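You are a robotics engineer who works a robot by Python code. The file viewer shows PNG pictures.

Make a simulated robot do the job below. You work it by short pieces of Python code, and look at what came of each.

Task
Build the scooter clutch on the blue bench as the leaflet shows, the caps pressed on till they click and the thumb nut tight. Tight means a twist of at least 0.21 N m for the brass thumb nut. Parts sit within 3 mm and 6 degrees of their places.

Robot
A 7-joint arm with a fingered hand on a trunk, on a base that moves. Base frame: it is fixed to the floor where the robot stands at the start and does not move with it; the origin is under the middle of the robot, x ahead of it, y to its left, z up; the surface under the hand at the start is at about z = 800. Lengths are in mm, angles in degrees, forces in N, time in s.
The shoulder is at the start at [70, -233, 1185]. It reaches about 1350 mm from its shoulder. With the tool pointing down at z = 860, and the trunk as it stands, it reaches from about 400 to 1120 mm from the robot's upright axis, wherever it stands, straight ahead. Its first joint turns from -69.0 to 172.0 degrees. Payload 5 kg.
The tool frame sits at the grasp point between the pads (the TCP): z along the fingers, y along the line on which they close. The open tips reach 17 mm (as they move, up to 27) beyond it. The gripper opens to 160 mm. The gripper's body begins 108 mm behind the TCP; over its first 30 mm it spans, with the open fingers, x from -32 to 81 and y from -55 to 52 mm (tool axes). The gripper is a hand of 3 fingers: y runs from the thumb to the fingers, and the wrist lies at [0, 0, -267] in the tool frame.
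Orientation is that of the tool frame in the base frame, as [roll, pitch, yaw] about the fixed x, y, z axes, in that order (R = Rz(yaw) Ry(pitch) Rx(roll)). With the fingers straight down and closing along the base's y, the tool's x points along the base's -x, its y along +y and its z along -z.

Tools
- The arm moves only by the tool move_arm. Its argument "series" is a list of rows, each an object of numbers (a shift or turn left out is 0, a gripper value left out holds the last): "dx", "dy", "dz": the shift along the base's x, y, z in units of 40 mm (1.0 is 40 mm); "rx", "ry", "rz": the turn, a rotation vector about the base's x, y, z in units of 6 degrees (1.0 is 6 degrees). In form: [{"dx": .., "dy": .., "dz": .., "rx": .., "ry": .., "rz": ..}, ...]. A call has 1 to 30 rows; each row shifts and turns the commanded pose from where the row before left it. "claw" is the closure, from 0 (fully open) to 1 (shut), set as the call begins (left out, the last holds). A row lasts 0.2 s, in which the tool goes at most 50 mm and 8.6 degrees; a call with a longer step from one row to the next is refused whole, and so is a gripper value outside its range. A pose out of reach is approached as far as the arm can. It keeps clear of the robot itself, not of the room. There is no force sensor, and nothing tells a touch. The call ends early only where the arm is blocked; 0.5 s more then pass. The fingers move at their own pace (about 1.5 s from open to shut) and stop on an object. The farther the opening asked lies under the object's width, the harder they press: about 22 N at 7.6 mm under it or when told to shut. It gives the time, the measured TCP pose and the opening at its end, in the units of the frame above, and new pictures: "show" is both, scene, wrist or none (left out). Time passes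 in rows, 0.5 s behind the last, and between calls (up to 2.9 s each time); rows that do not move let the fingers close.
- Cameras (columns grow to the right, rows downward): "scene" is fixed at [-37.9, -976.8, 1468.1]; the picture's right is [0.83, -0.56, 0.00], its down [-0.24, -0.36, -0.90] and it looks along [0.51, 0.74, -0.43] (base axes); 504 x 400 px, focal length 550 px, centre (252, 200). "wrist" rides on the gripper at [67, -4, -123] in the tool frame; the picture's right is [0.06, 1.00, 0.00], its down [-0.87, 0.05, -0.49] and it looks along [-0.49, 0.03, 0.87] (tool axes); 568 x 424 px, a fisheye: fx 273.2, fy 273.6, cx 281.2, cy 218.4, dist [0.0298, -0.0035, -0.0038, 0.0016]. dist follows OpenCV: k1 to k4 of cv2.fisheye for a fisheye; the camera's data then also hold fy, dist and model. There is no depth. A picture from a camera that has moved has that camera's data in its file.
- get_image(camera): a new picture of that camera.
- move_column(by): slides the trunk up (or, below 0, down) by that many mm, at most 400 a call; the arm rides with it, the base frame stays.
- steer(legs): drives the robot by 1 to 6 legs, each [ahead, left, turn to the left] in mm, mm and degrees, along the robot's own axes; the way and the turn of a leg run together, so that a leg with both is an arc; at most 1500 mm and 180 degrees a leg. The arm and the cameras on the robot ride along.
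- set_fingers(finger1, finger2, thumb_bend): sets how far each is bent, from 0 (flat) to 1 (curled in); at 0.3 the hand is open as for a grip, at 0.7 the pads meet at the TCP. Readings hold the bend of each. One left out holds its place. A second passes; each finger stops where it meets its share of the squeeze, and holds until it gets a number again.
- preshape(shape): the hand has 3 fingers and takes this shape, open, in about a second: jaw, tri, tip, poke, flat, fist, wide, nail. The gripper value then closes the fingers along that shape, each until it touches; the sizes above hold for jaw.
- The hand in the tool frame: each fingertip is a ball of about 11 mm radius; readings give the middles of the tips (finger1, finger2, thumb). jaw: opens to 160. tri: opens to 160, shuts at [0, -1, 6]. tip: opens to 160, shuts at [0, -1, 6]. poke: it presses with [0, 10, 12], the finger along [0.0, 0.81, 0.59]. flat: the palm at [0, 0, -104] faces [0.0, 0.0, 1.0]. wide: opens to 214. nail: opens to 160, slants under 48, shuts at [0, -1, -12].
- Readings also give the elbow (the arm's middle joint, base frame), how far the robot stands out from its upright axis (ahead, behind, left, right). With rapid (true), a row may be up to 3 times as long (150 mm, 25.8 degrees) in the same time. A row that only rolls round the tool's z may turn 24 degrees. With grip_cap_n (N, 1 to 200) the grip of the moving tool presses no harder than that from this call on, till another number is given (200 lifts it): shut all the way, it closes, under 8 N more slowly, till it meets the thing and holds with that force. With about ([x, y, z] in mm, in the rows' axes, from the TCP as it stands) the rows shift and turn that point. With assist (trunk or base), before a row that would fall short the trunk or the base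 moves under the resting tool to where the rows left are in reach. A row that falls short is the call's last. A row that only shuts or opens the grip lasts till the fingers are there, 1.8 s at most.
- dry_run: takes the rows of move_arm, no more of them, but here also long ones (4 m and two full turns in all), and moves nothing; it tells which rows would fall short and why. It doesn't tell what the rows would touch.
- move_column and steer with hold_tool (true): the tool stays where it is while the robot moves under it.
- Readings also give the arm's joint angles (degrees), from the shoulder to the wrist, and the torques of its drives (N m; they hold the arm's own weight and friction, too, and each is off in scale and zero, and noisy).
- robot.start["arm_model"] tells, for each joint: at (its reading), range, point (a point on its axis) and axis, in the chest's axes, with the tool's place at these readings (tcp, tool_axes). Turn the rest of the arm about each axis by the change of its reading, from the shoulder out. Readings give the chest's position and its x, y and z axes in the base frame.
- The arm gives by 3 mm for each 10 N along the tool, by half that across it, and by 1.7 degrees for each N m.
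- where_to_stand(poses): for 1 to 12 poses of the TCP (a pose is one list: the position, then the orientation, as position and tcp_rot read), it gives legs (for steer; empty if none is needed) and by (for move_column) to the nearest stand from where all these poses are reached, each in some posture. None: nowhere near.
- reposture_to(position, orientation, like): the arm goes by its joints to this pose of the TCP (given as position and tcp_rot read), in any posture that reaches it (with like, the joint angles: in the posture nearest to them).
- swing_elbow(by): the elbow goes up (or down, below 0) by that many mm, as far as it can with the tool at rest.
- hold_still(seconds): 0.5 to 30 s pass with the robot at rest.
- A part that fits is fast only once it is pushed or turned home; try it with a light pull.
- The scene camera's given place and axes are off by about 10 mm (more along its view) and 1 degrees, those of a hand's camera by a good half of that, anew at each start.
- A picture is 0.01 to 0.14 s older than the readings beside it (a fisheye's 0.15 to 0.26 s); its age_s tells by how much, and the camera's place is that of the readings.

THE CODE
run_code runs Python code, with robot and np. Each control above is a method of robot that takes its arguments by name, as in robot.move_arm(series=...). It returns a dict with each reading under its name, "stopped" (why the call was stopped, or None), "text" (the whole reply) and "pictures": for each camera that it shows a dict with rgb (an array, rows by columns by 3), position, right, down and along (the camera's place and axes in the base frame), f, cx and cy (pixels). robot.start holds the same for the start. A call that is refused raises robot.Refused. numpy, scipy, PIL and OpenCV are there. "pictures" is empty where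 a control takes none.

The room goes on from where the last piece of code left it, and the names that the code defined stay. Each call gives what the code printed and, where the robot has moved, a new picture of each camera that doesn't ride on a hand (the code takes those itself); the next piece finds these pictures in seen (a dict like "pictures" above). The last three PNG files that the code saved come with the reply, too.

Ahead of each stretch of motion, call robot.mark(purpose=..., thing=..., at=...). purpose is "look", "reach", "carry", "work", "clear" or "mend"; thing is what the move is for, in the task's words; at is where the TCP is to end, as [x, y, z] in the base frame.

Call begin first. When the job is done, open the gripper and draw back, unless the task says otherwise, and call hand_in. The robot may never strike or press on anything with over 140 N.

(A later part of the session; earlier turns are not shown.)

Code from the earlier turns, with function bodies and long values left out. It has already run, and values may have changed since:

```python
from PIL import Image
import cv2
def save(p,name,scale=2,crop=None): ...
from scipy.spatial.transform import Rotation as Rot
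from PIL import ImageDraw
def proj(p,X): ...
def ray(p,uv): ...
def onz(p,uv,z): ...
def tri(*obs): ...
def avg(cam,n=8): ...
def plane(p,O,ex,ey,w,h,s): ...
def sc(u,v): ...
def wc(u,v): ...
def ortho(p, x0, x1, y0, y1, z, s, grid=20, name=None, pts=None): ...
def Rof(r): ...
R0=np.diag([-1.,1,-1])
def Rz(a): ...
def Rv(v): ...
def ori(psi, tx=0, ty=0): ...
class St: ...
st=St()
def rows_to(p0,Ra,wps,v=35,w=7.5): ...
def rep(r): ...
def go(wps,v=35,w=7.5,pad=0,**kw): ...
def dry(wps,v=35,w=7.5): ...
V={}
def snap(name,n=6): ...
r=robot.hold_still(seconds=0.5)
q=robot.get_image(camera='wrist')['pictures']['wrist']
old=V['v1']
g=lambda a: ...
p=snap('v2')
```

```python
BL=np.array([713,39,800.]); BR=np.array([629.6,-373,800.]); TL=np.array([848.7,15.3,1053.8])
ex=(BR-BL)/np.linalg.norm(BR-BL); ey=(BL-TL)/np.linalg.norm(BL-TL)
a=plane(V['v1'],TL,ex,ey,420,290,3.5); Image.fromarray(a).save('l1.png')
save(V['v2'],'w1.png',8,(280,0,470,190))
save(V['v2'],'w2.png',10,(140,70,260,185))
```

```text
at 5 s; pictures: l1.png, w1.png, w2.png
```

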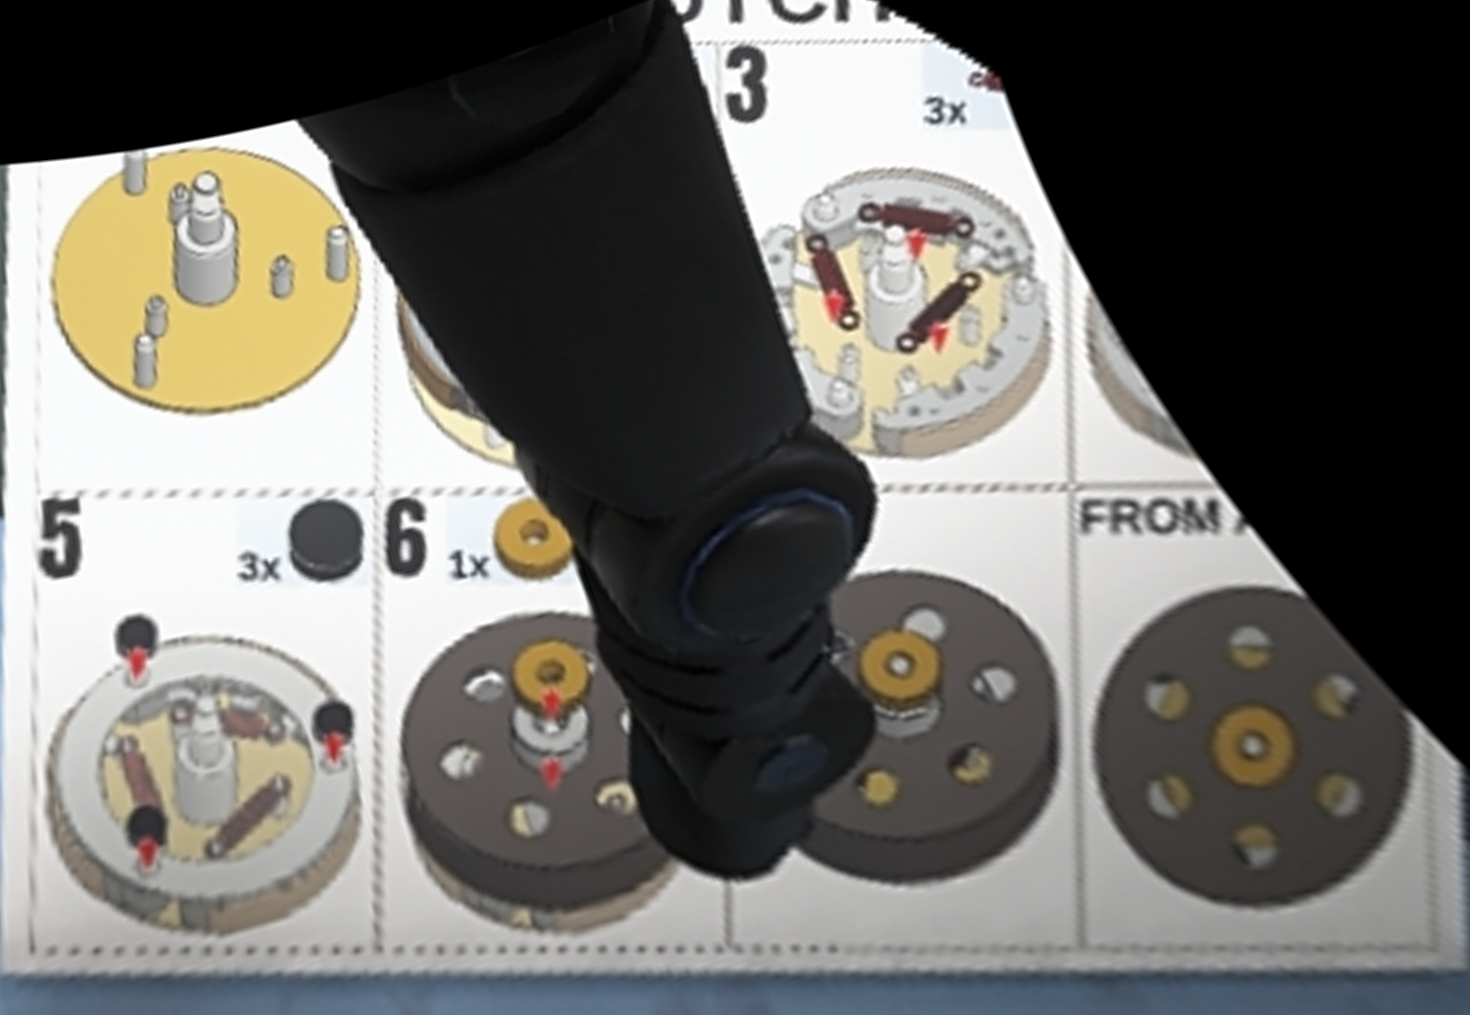

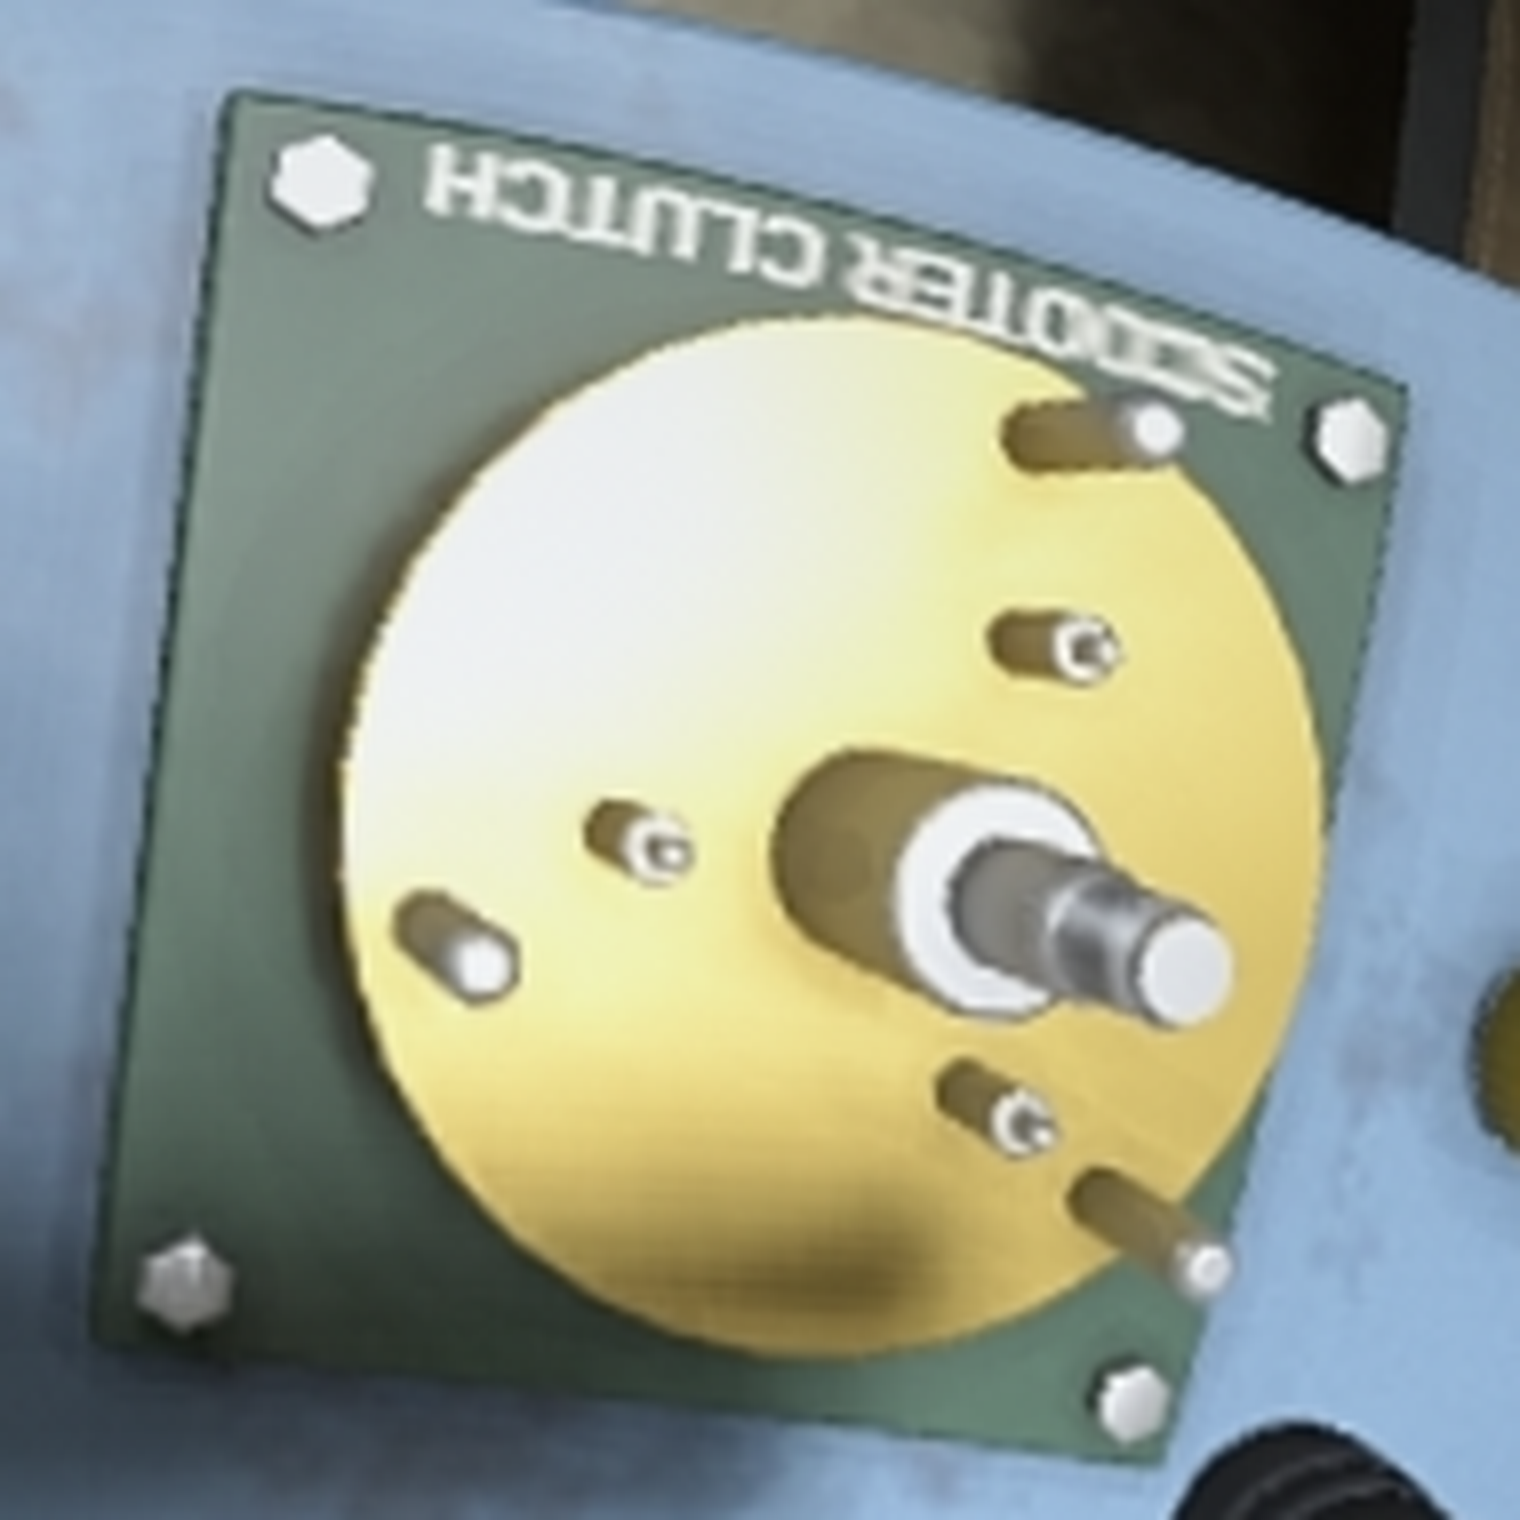

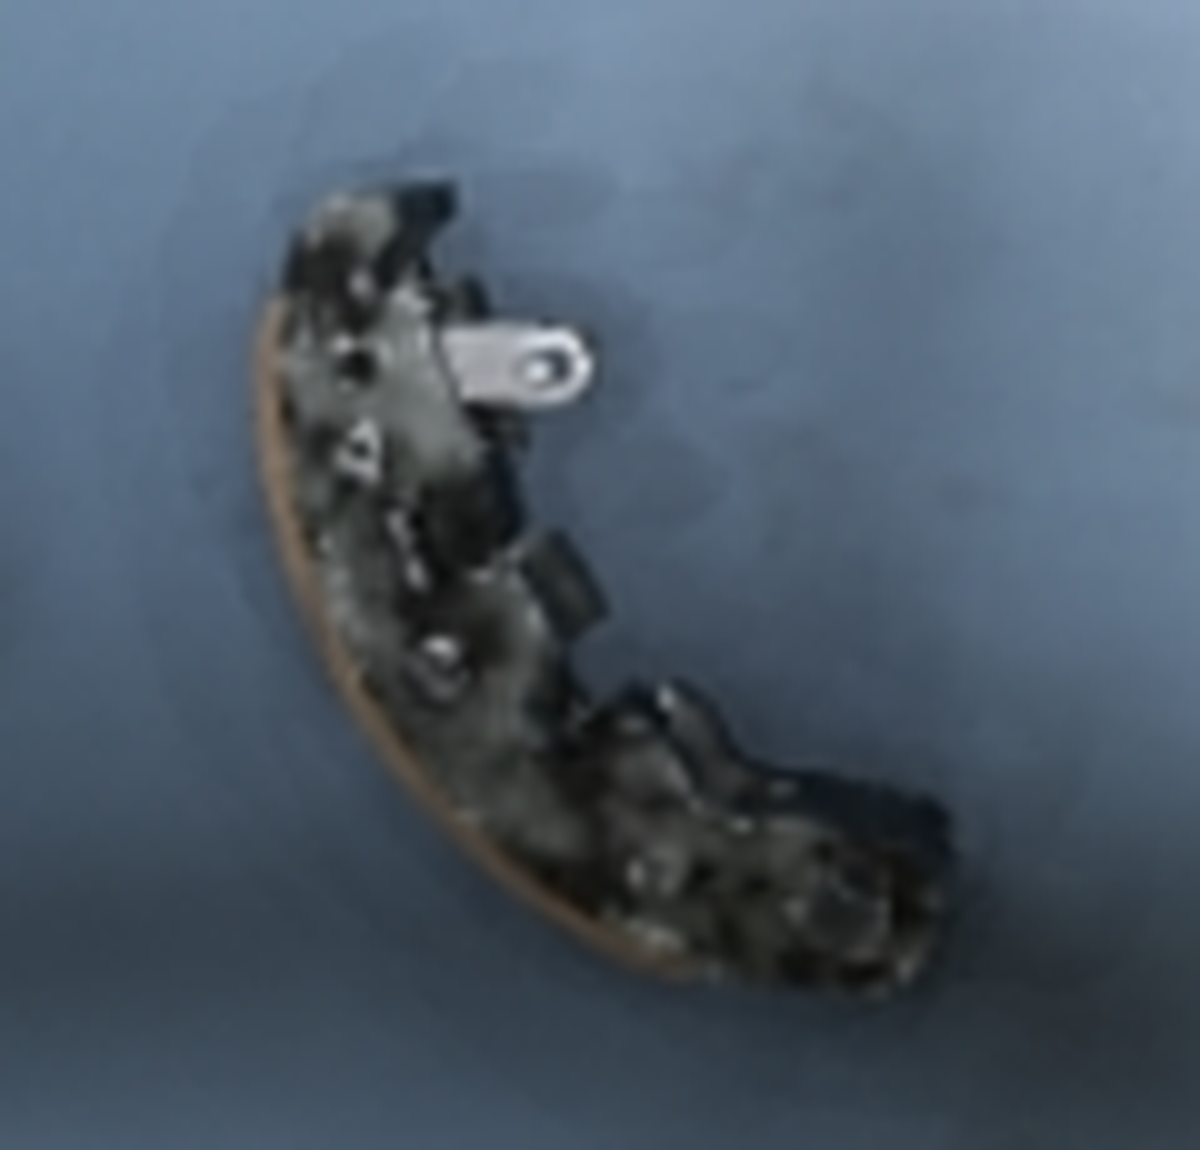

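```python
def cc(crop,s): return lambda u,v: np.array([crop[0]+(u+.5)/s-.5,crop[1]+(v+.5)/s-.5])
c2=cc((280,0),8); c1=cc((80,0),6); c0=cc((0,0),5)
OBS={'v2':{k:c2(*v) for k,v in dict(b1=(322,183),b2=(1352,440),b3=(186,1280),b4=(1134,1400),P2=(1156,433),P3=(484,966),P1=(1208,1267),Q2=(1106,652),Q3=(675,855),Q1=(1040,1132),S=(1184,968)).items()},
 'v1':{k:c1(*v) for k,v in dict(b1=(832,48),b2=(1548,226),b3=(682,724),b4=(1339,883),P2=(1235,170),P3=(750,494),P1=(1258,732),Q2=(1206,326),Q3=(893,438),Q1=(1150,637),S=(1055,463)).items()},
 'v0':{k:c0(*v) for k,v in dict(b1=(742,17),b2=(1148,62),b3=(666,416),b4=(1048,480),P2=(901,52),P3=(661,264),P1=(928,363),Q2=(897,139),Q1=(875,319),S=(757,216)).items()}}
L={}
for k in OBS['v2']:
    X,res=tri(*[(V[v],OBS[v][k]) for v in OBS if k in OBS[v]]); L[k]=X; print(k,X,res)
def sheet(views,keys,name,half=8,s=11,marks=True):
    W=(2*half+1)*s
    im=Image.new('RGB',(W*len(keys),W*len(views))); d=ImageDraw.Draw(im)
    for i,v in enumerate(views):
        for j,k in enumerate(keys):
            if k not in OBS[v]: continue
            u=OBS[v][k]
            M=np.array([[1/s,0,u[0]-(W-1)/2/s],[0,1/s,u[1]-(W-1)/2/s]])
            a=cv2.warpAffine(V[v]['rgb'],M,(W,W),flags=cv2.WARP_INVERSE_MAP|cv2.INTER_CUBIC)
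            im.paste(Image.fromarray(a),(j*W,i*W)); cx=j*W+(W-1)/2; cy=i*W+(W-1)/2
            d.line([cx-5,cy,cx+5,cy],fill=(255,0,0)); d.line([cx,cy-5,cx,cy+5],fill=(255,0,0)); d.text((j*W+2,i*W+2),v+' '+k,fill=(255,0,255))
    im.save(name)
sheet(['v0','v1','v2'],['b1','b2','b3','b4','S','P1'],'a.png',10,11); sheet(['v0','v1','v2'],['P2','P3','Q1','Q2','Q3'],'b.png',8,16)
```

```text
b1 [503.7 -67.1 817.4] [array([0.3, 0.9]), array([-0.7,  0.4]), array([ 0.3, -0.8])]
b2 [527.3  49.3 815.1] [array([0.2, 0.9]), array([-0.9,  0.3]), array([ 0.4, -0.9])]
b3 [619.5 -91.4 816.1] [array([-0.2,  1.4]), array([-0.7,  0.2]), array([ 0.7, -1. ])]
b4 [643.8  25.3 814.1] [array([-0.3,  1.3]), array([-0.4,  0.2]), array([ 0.6, -1.1])]
P2 [531.9  -2.  861.9] [array([0.4, 0.7]), array([-1.2,  0.7]), array([ 0.5, -0.9])]
P3 [578.9 -66.1 862.3] [array([-0.3,  1.6]), array([-0.6,  0.6]), array([ 0.6, -1.3])]
P1 [610.6   6.8 860.9] [array([-0.1,  1.4]), array([-1. ,  0.3]), array([ 0.8, -1.1])]
Q2 [552.8  -4.3 855.5] [array([0.1, 1.9]), array([-1. , -0.1]), array([ 0.6, -1.1])]
Q3 [570.2 -46.6 855. ] [array([-0.1,  0.4]), array([ 0.1, -0.3])]
Q1 [598.5  -9.6 854.4] [array([-0. ,  1.6]), array([-1. ,  0.2]), array([ 0.8, -1.1])]
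S [574.2 -20.3 899.8] [array([-0.3,  2.4]), array([-1.2,  1. ]), array([ 0.9, -1.9])]
at 5 s; pictures: a.png, b.png
```

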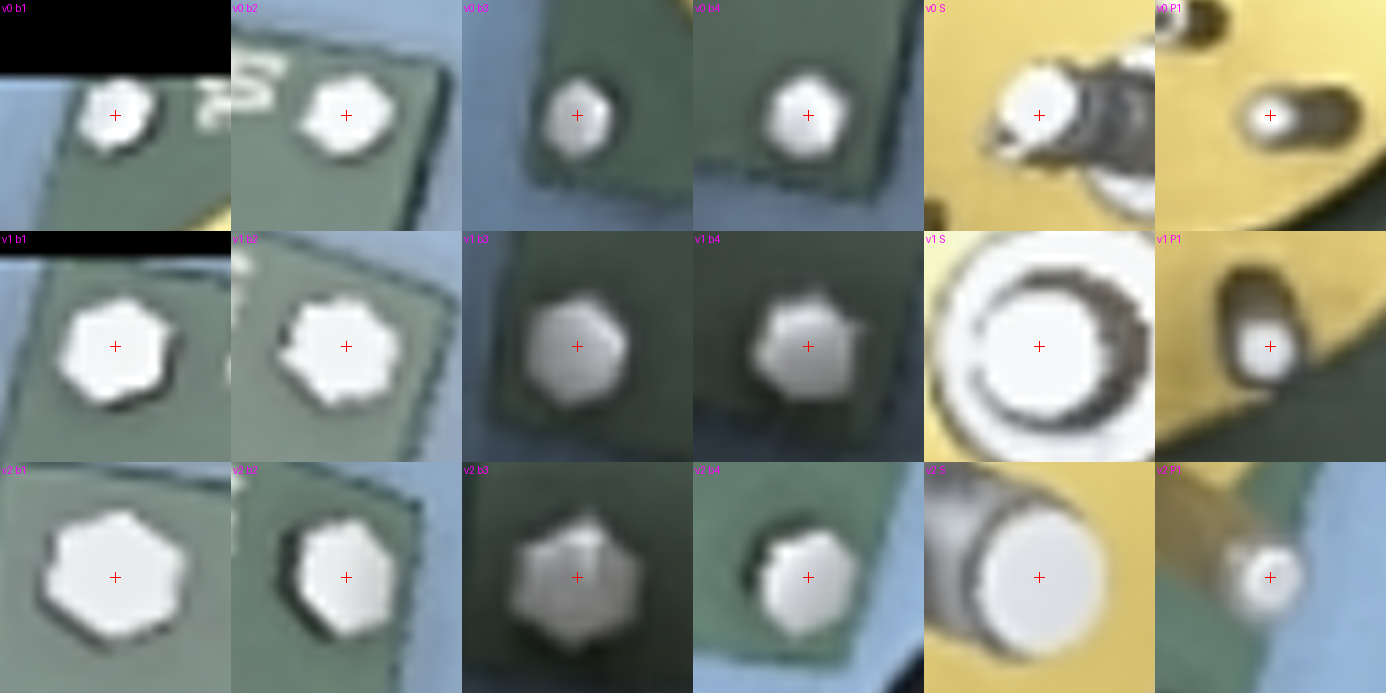

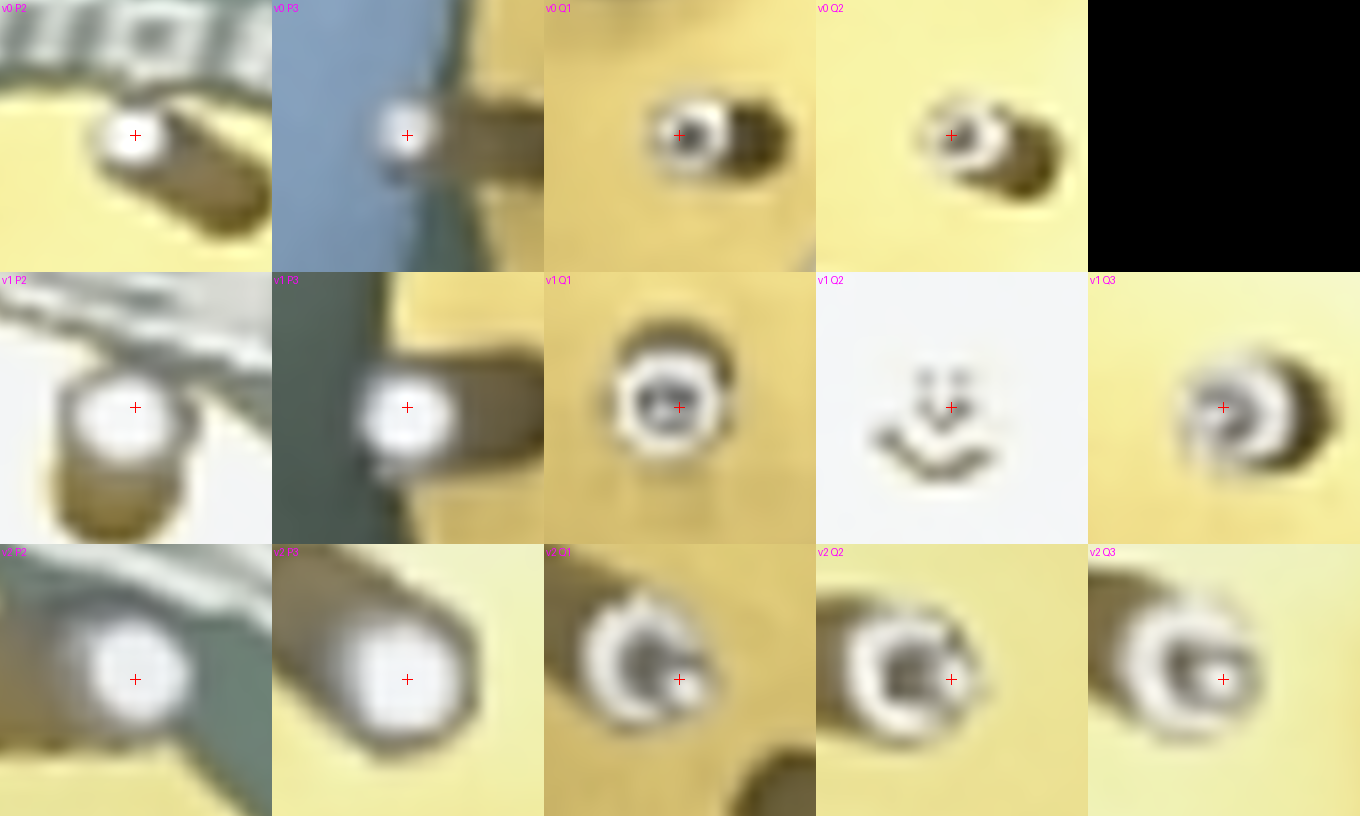

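```python
p=V['v2']
def toolcam(p,dt=(0,0,0)):
    q=dict(p); R=p['R']
    q['position']=np.array([67,-4,-123.])+dt
    for k in('right','down','along'): q[k]=R.T@p[k]
    return q
q=toolcam(p)
def onx(q,uv,x):
    d=ray(q,uv); return q['position']+d*(x-q['position'][0])/d[0]
for n,uv,xs in [('thumb k1',(225,632),(12,15)),('thumb k2',(262,517),(10,13)),('f1 k1',(1240,603),(26,29)),('f1 k2',(1168,495),(24,27))]:
    print(n,[onx(q,np.array(uv)/2.5,x).round(1) for x in xs])
im=Image.fromarray(p['rgb']); a=(255*(np.array(im)/255.)**0.5).astype(np.uint8); im=Image.fromarray(a).resize((1420,1060),Image.LANCZOS); d=ImageDraw.Draw(im)
for t in p['tips']:
    dv=t-q['position']; dv/=np.linalg.norm(dv); e1=np.cross(dv,[1,0,0]); e1/=np.linalg.norm(e1); e2=np.cross(dv,e1)
    c=[tuple((proj(q,t+11*(np.cos(a)*e1+np.sin(a)*e2))+.5)*2.5) for a in np.linspace(0,2*np.pi,40)]
    d.line(c,fill=(255,0,0))
im.save('a.png')
S=avg('scene',8); a=(255*(S['rgb']/255.)**0.55).astype(np.uint8); save({'rgb':a},'s.png',7,(190,90,330,260))
```

```text
thumb k1 [array([ 12. , -68.9, -57.9]), array([ 15. , -65.3, -61.5])]
thumb k2 [array([ 10. , -86.4, -20.1]), array([ 13. , -82.1, -25.5])]
f1 k1 [array([ 26. ,  75.8, -58.2]), array([ 29.,  70., -63.])]
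f1 k2 [array([ 24. ,  92.6, -15.2]), array([ 27. ,  85.8, -22.8])]
at 5 s; pictures: a.png, s.png
```

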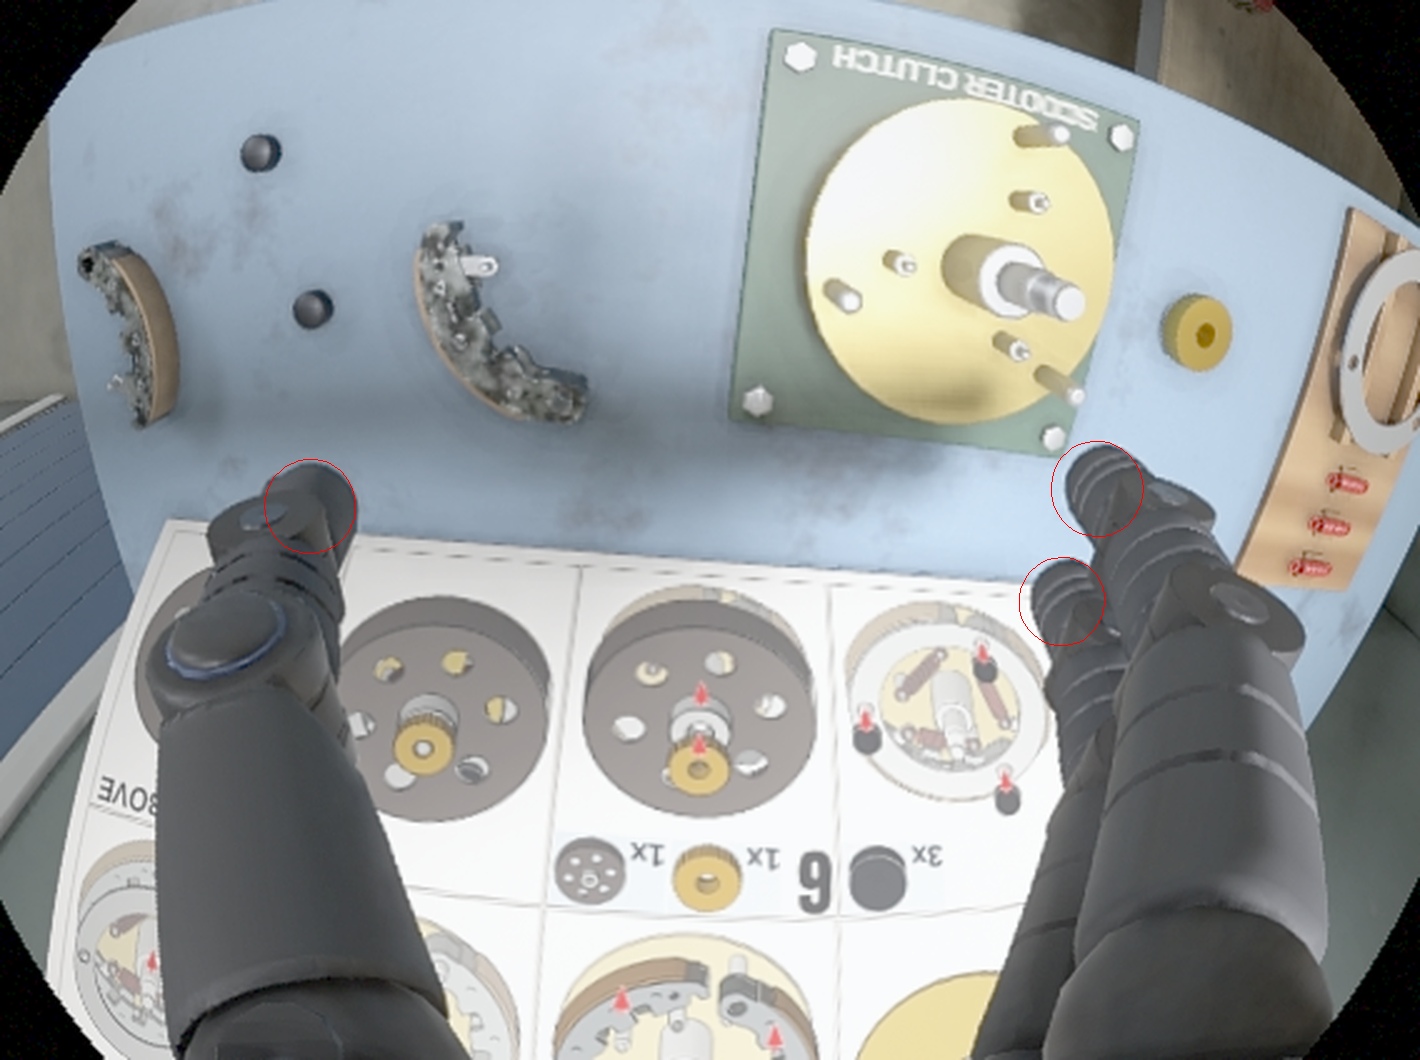

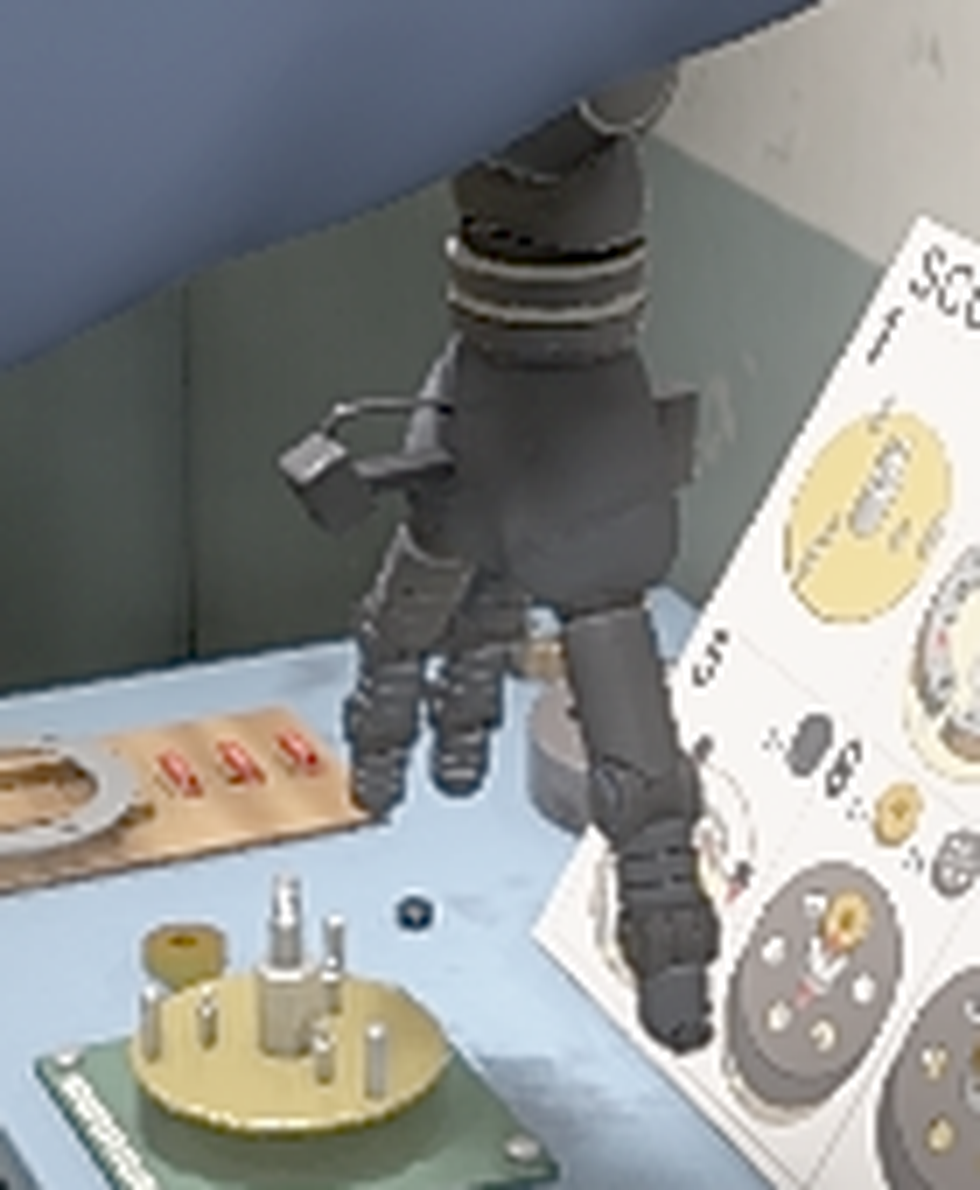

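```python
ortho(V['v2'],480,640,-420,-140,820,5,20,'a.png')
robot.mark(purpose='reach',thing='first clutch shoe',at=[560,-345,895])
go(((560,-345,895),ori(0)),pad=1,claw=0.72)
p=snap('v3'); save(p,'w.png',2.5)
S=avg('scene',8); a=(255*(S['rgb']/255.)**0.55).astype(np.uint8); save({'rgb':a},'s.png',6,(240,160,400,360))
```

```text
t 6.8 pos [ 560.6 -341.6  896.2] err [0.6 3.4 1.2] roterr [-0.2  0.1  0.1] gap 47.7 stop None
   j [126.2, 58.0, -125.1, 132.2, -75.6, 11.0, 69.7] tq [41.53, -25.09, 13.27, -7.82, -0.33, -1.01, 0.13] tips [[15.4, 32.8, 6.4], [-14.1, 33.2, 6.8], [0.3, -38.7, 5.3]]
v3 cam in tool [  65.92   -5.61 -121.77] [-0.4916  0.0306  0.8703] [6.32e-02 9.98e-01 5.00e-04]
at 7 s; pictures: scene, a.png, w.png, s.png
```

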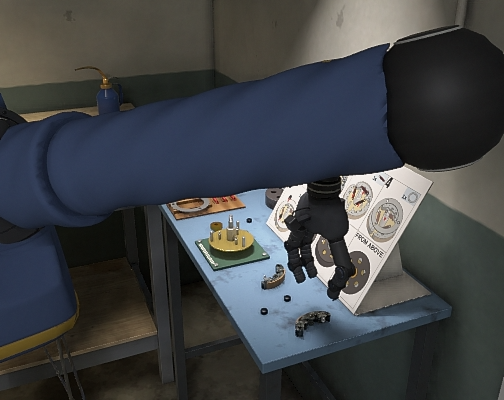

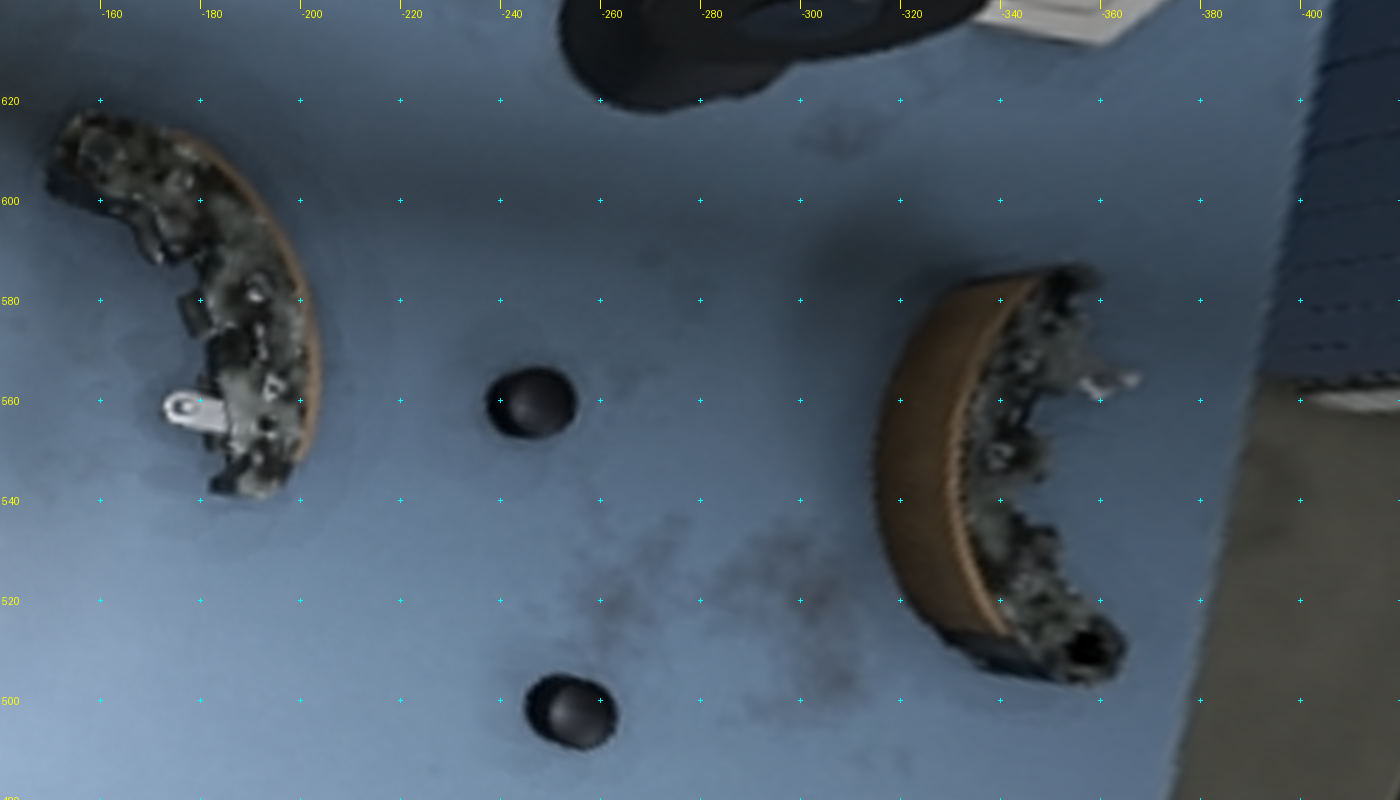

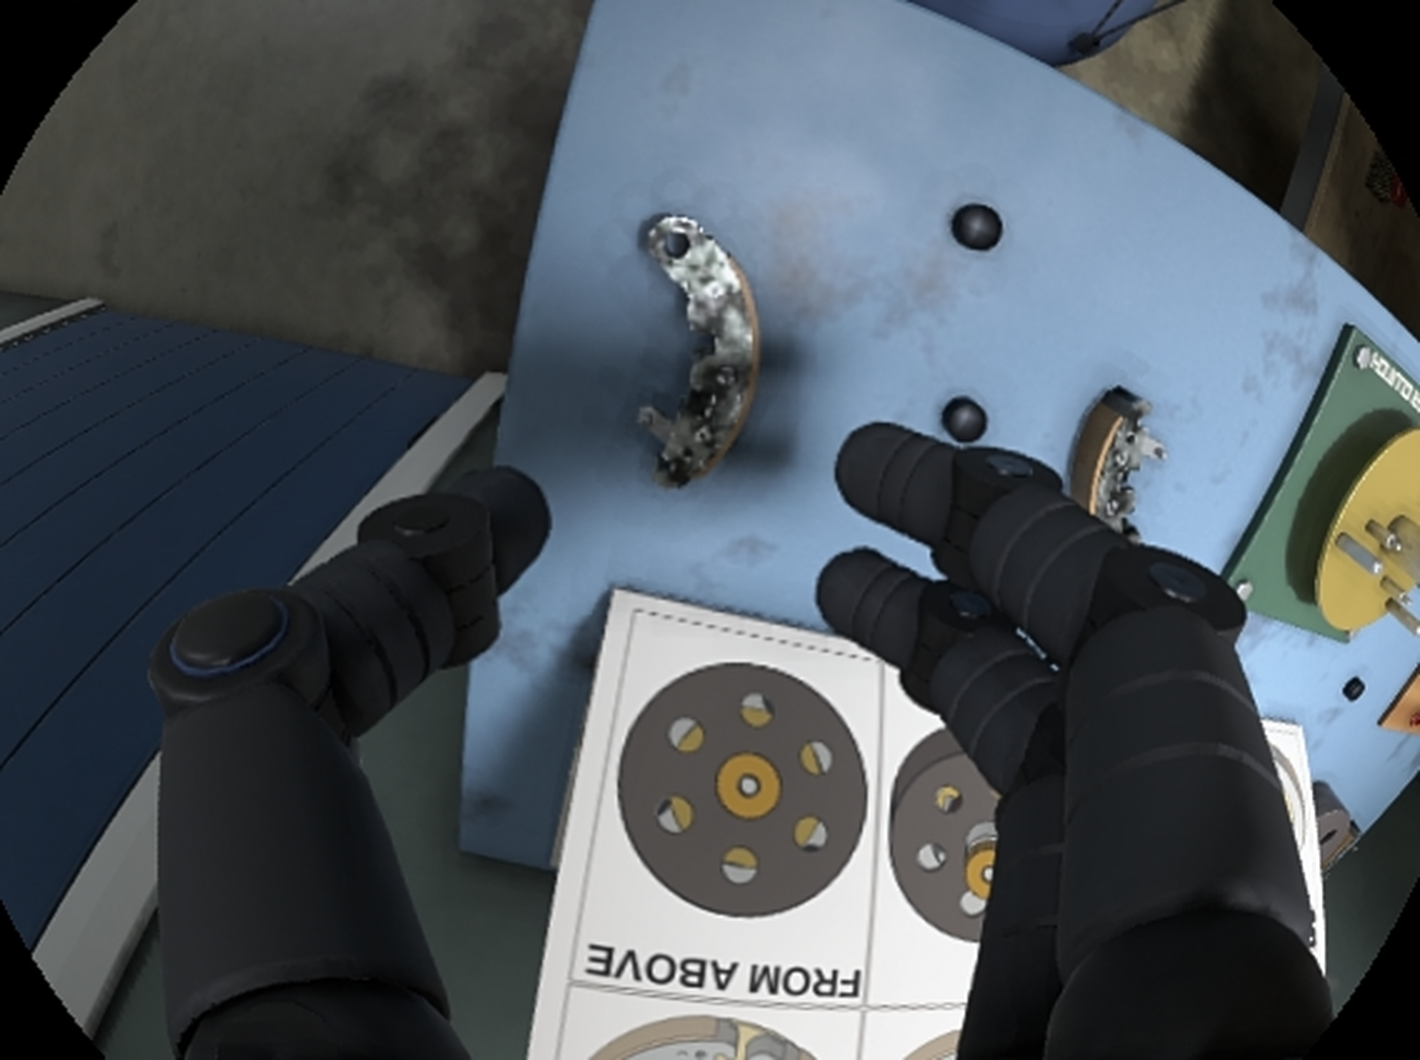

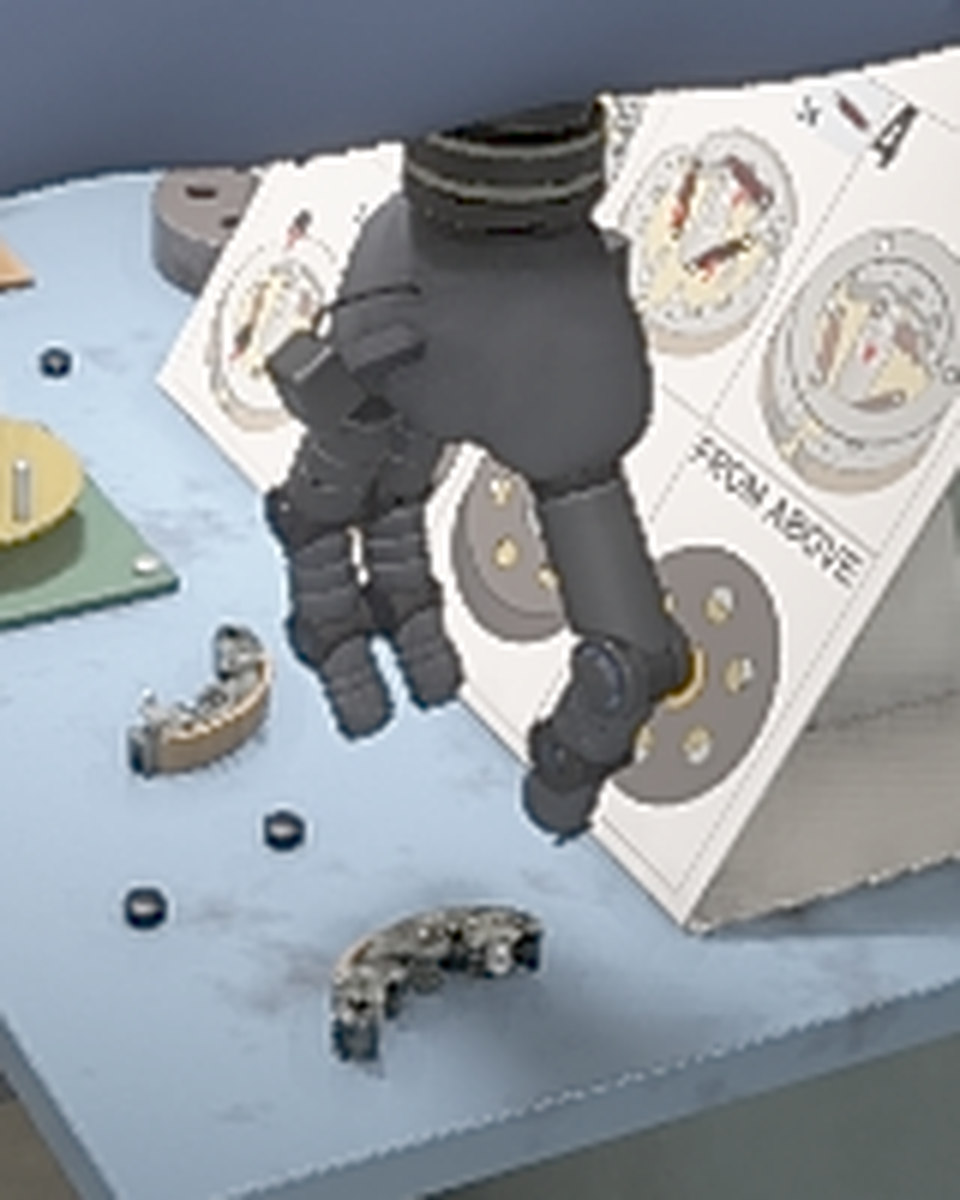

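```python
def gray(a): return cv2.cvtColor(a,cv2.COLOR_RGB2GRAY).astype(np.float32)
def planeimg(p,O,ex,ey,w,h,s):
    U,Vv=np.meshgrid(np.arange(int(w*s))/s,np.arange(int(h*s))/s)
    X=np.array(O)+U[...,None]*np.array(ex)+Vv[...,None]*np.array(ey)
    uv=proj(p,X).astype(np.float32)
    a=cv2.remap(p['rgb'],uv[...,0],uv[...,1],cv2.INTER_CUBIC)
    ok=(uv[...,0]>2)&(uv[...,0]<565)&(uv[...,1]>2)&(uv[...,1]<421)&(np.hypot(uv[...,0]-281,uv[...,1]-218)<300)
    return a,ok
def subpix(r):
    _,m,_,(x,y)=cv2.minMaxLoc(r)
    if x<1 or y<1 or x>r.shape[1]-2 or y>r.shape[0]-2: return None
    P=r[y-1:y+2,x-1:x+2].astype(float)
    gx=(P[1,2]-P[1,0])/2; gy=(P[2,1]-P[0,1])/2
    H=np.array([[P[1,2]-2*P[1,1]+P[1,0],(P[2,2]-P[2,0]-P[0,2]+P[0,0])/4],[0,P[2,1]-2*P[1,1]+P[0,1]]]); H[1,0]=H[0,1]
    ev=np.linalg.eigvalsh(-H)
    if ev[0]<=0: return None
    d=-np.linalg.solve(H,[gx,gy])
    if np.abs(d).max()>1.2: return None
    return m,x+d[0],y+d[1],ev
ZT=803
tabs={v:planeimg(V[v],[1000,400,ZT],[0,-1,0],[-1,0,0],860,600,1.5) for v in V}
out=[]
for v in V:
    a,ok=tabs[v]; g=np.log(gray(a)+5); h=cv2.GaussianBlur(g,(0,0),1.2)-cv2.GaussianBlur(g,(0,0),8)
    out.append((np.clip(128+h*900,0,255)*ok).astype(np.uint8))
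Image.fromarray(np.vstack([np.hstack(out[:2]),np.hstack(out[2:4])])).resize((1720,1200)).save('a.png')
save(V['v3'],'w.png',10,(230,75,330,205))
```

```text
at 7 s; pictures: a.png, w.png
```

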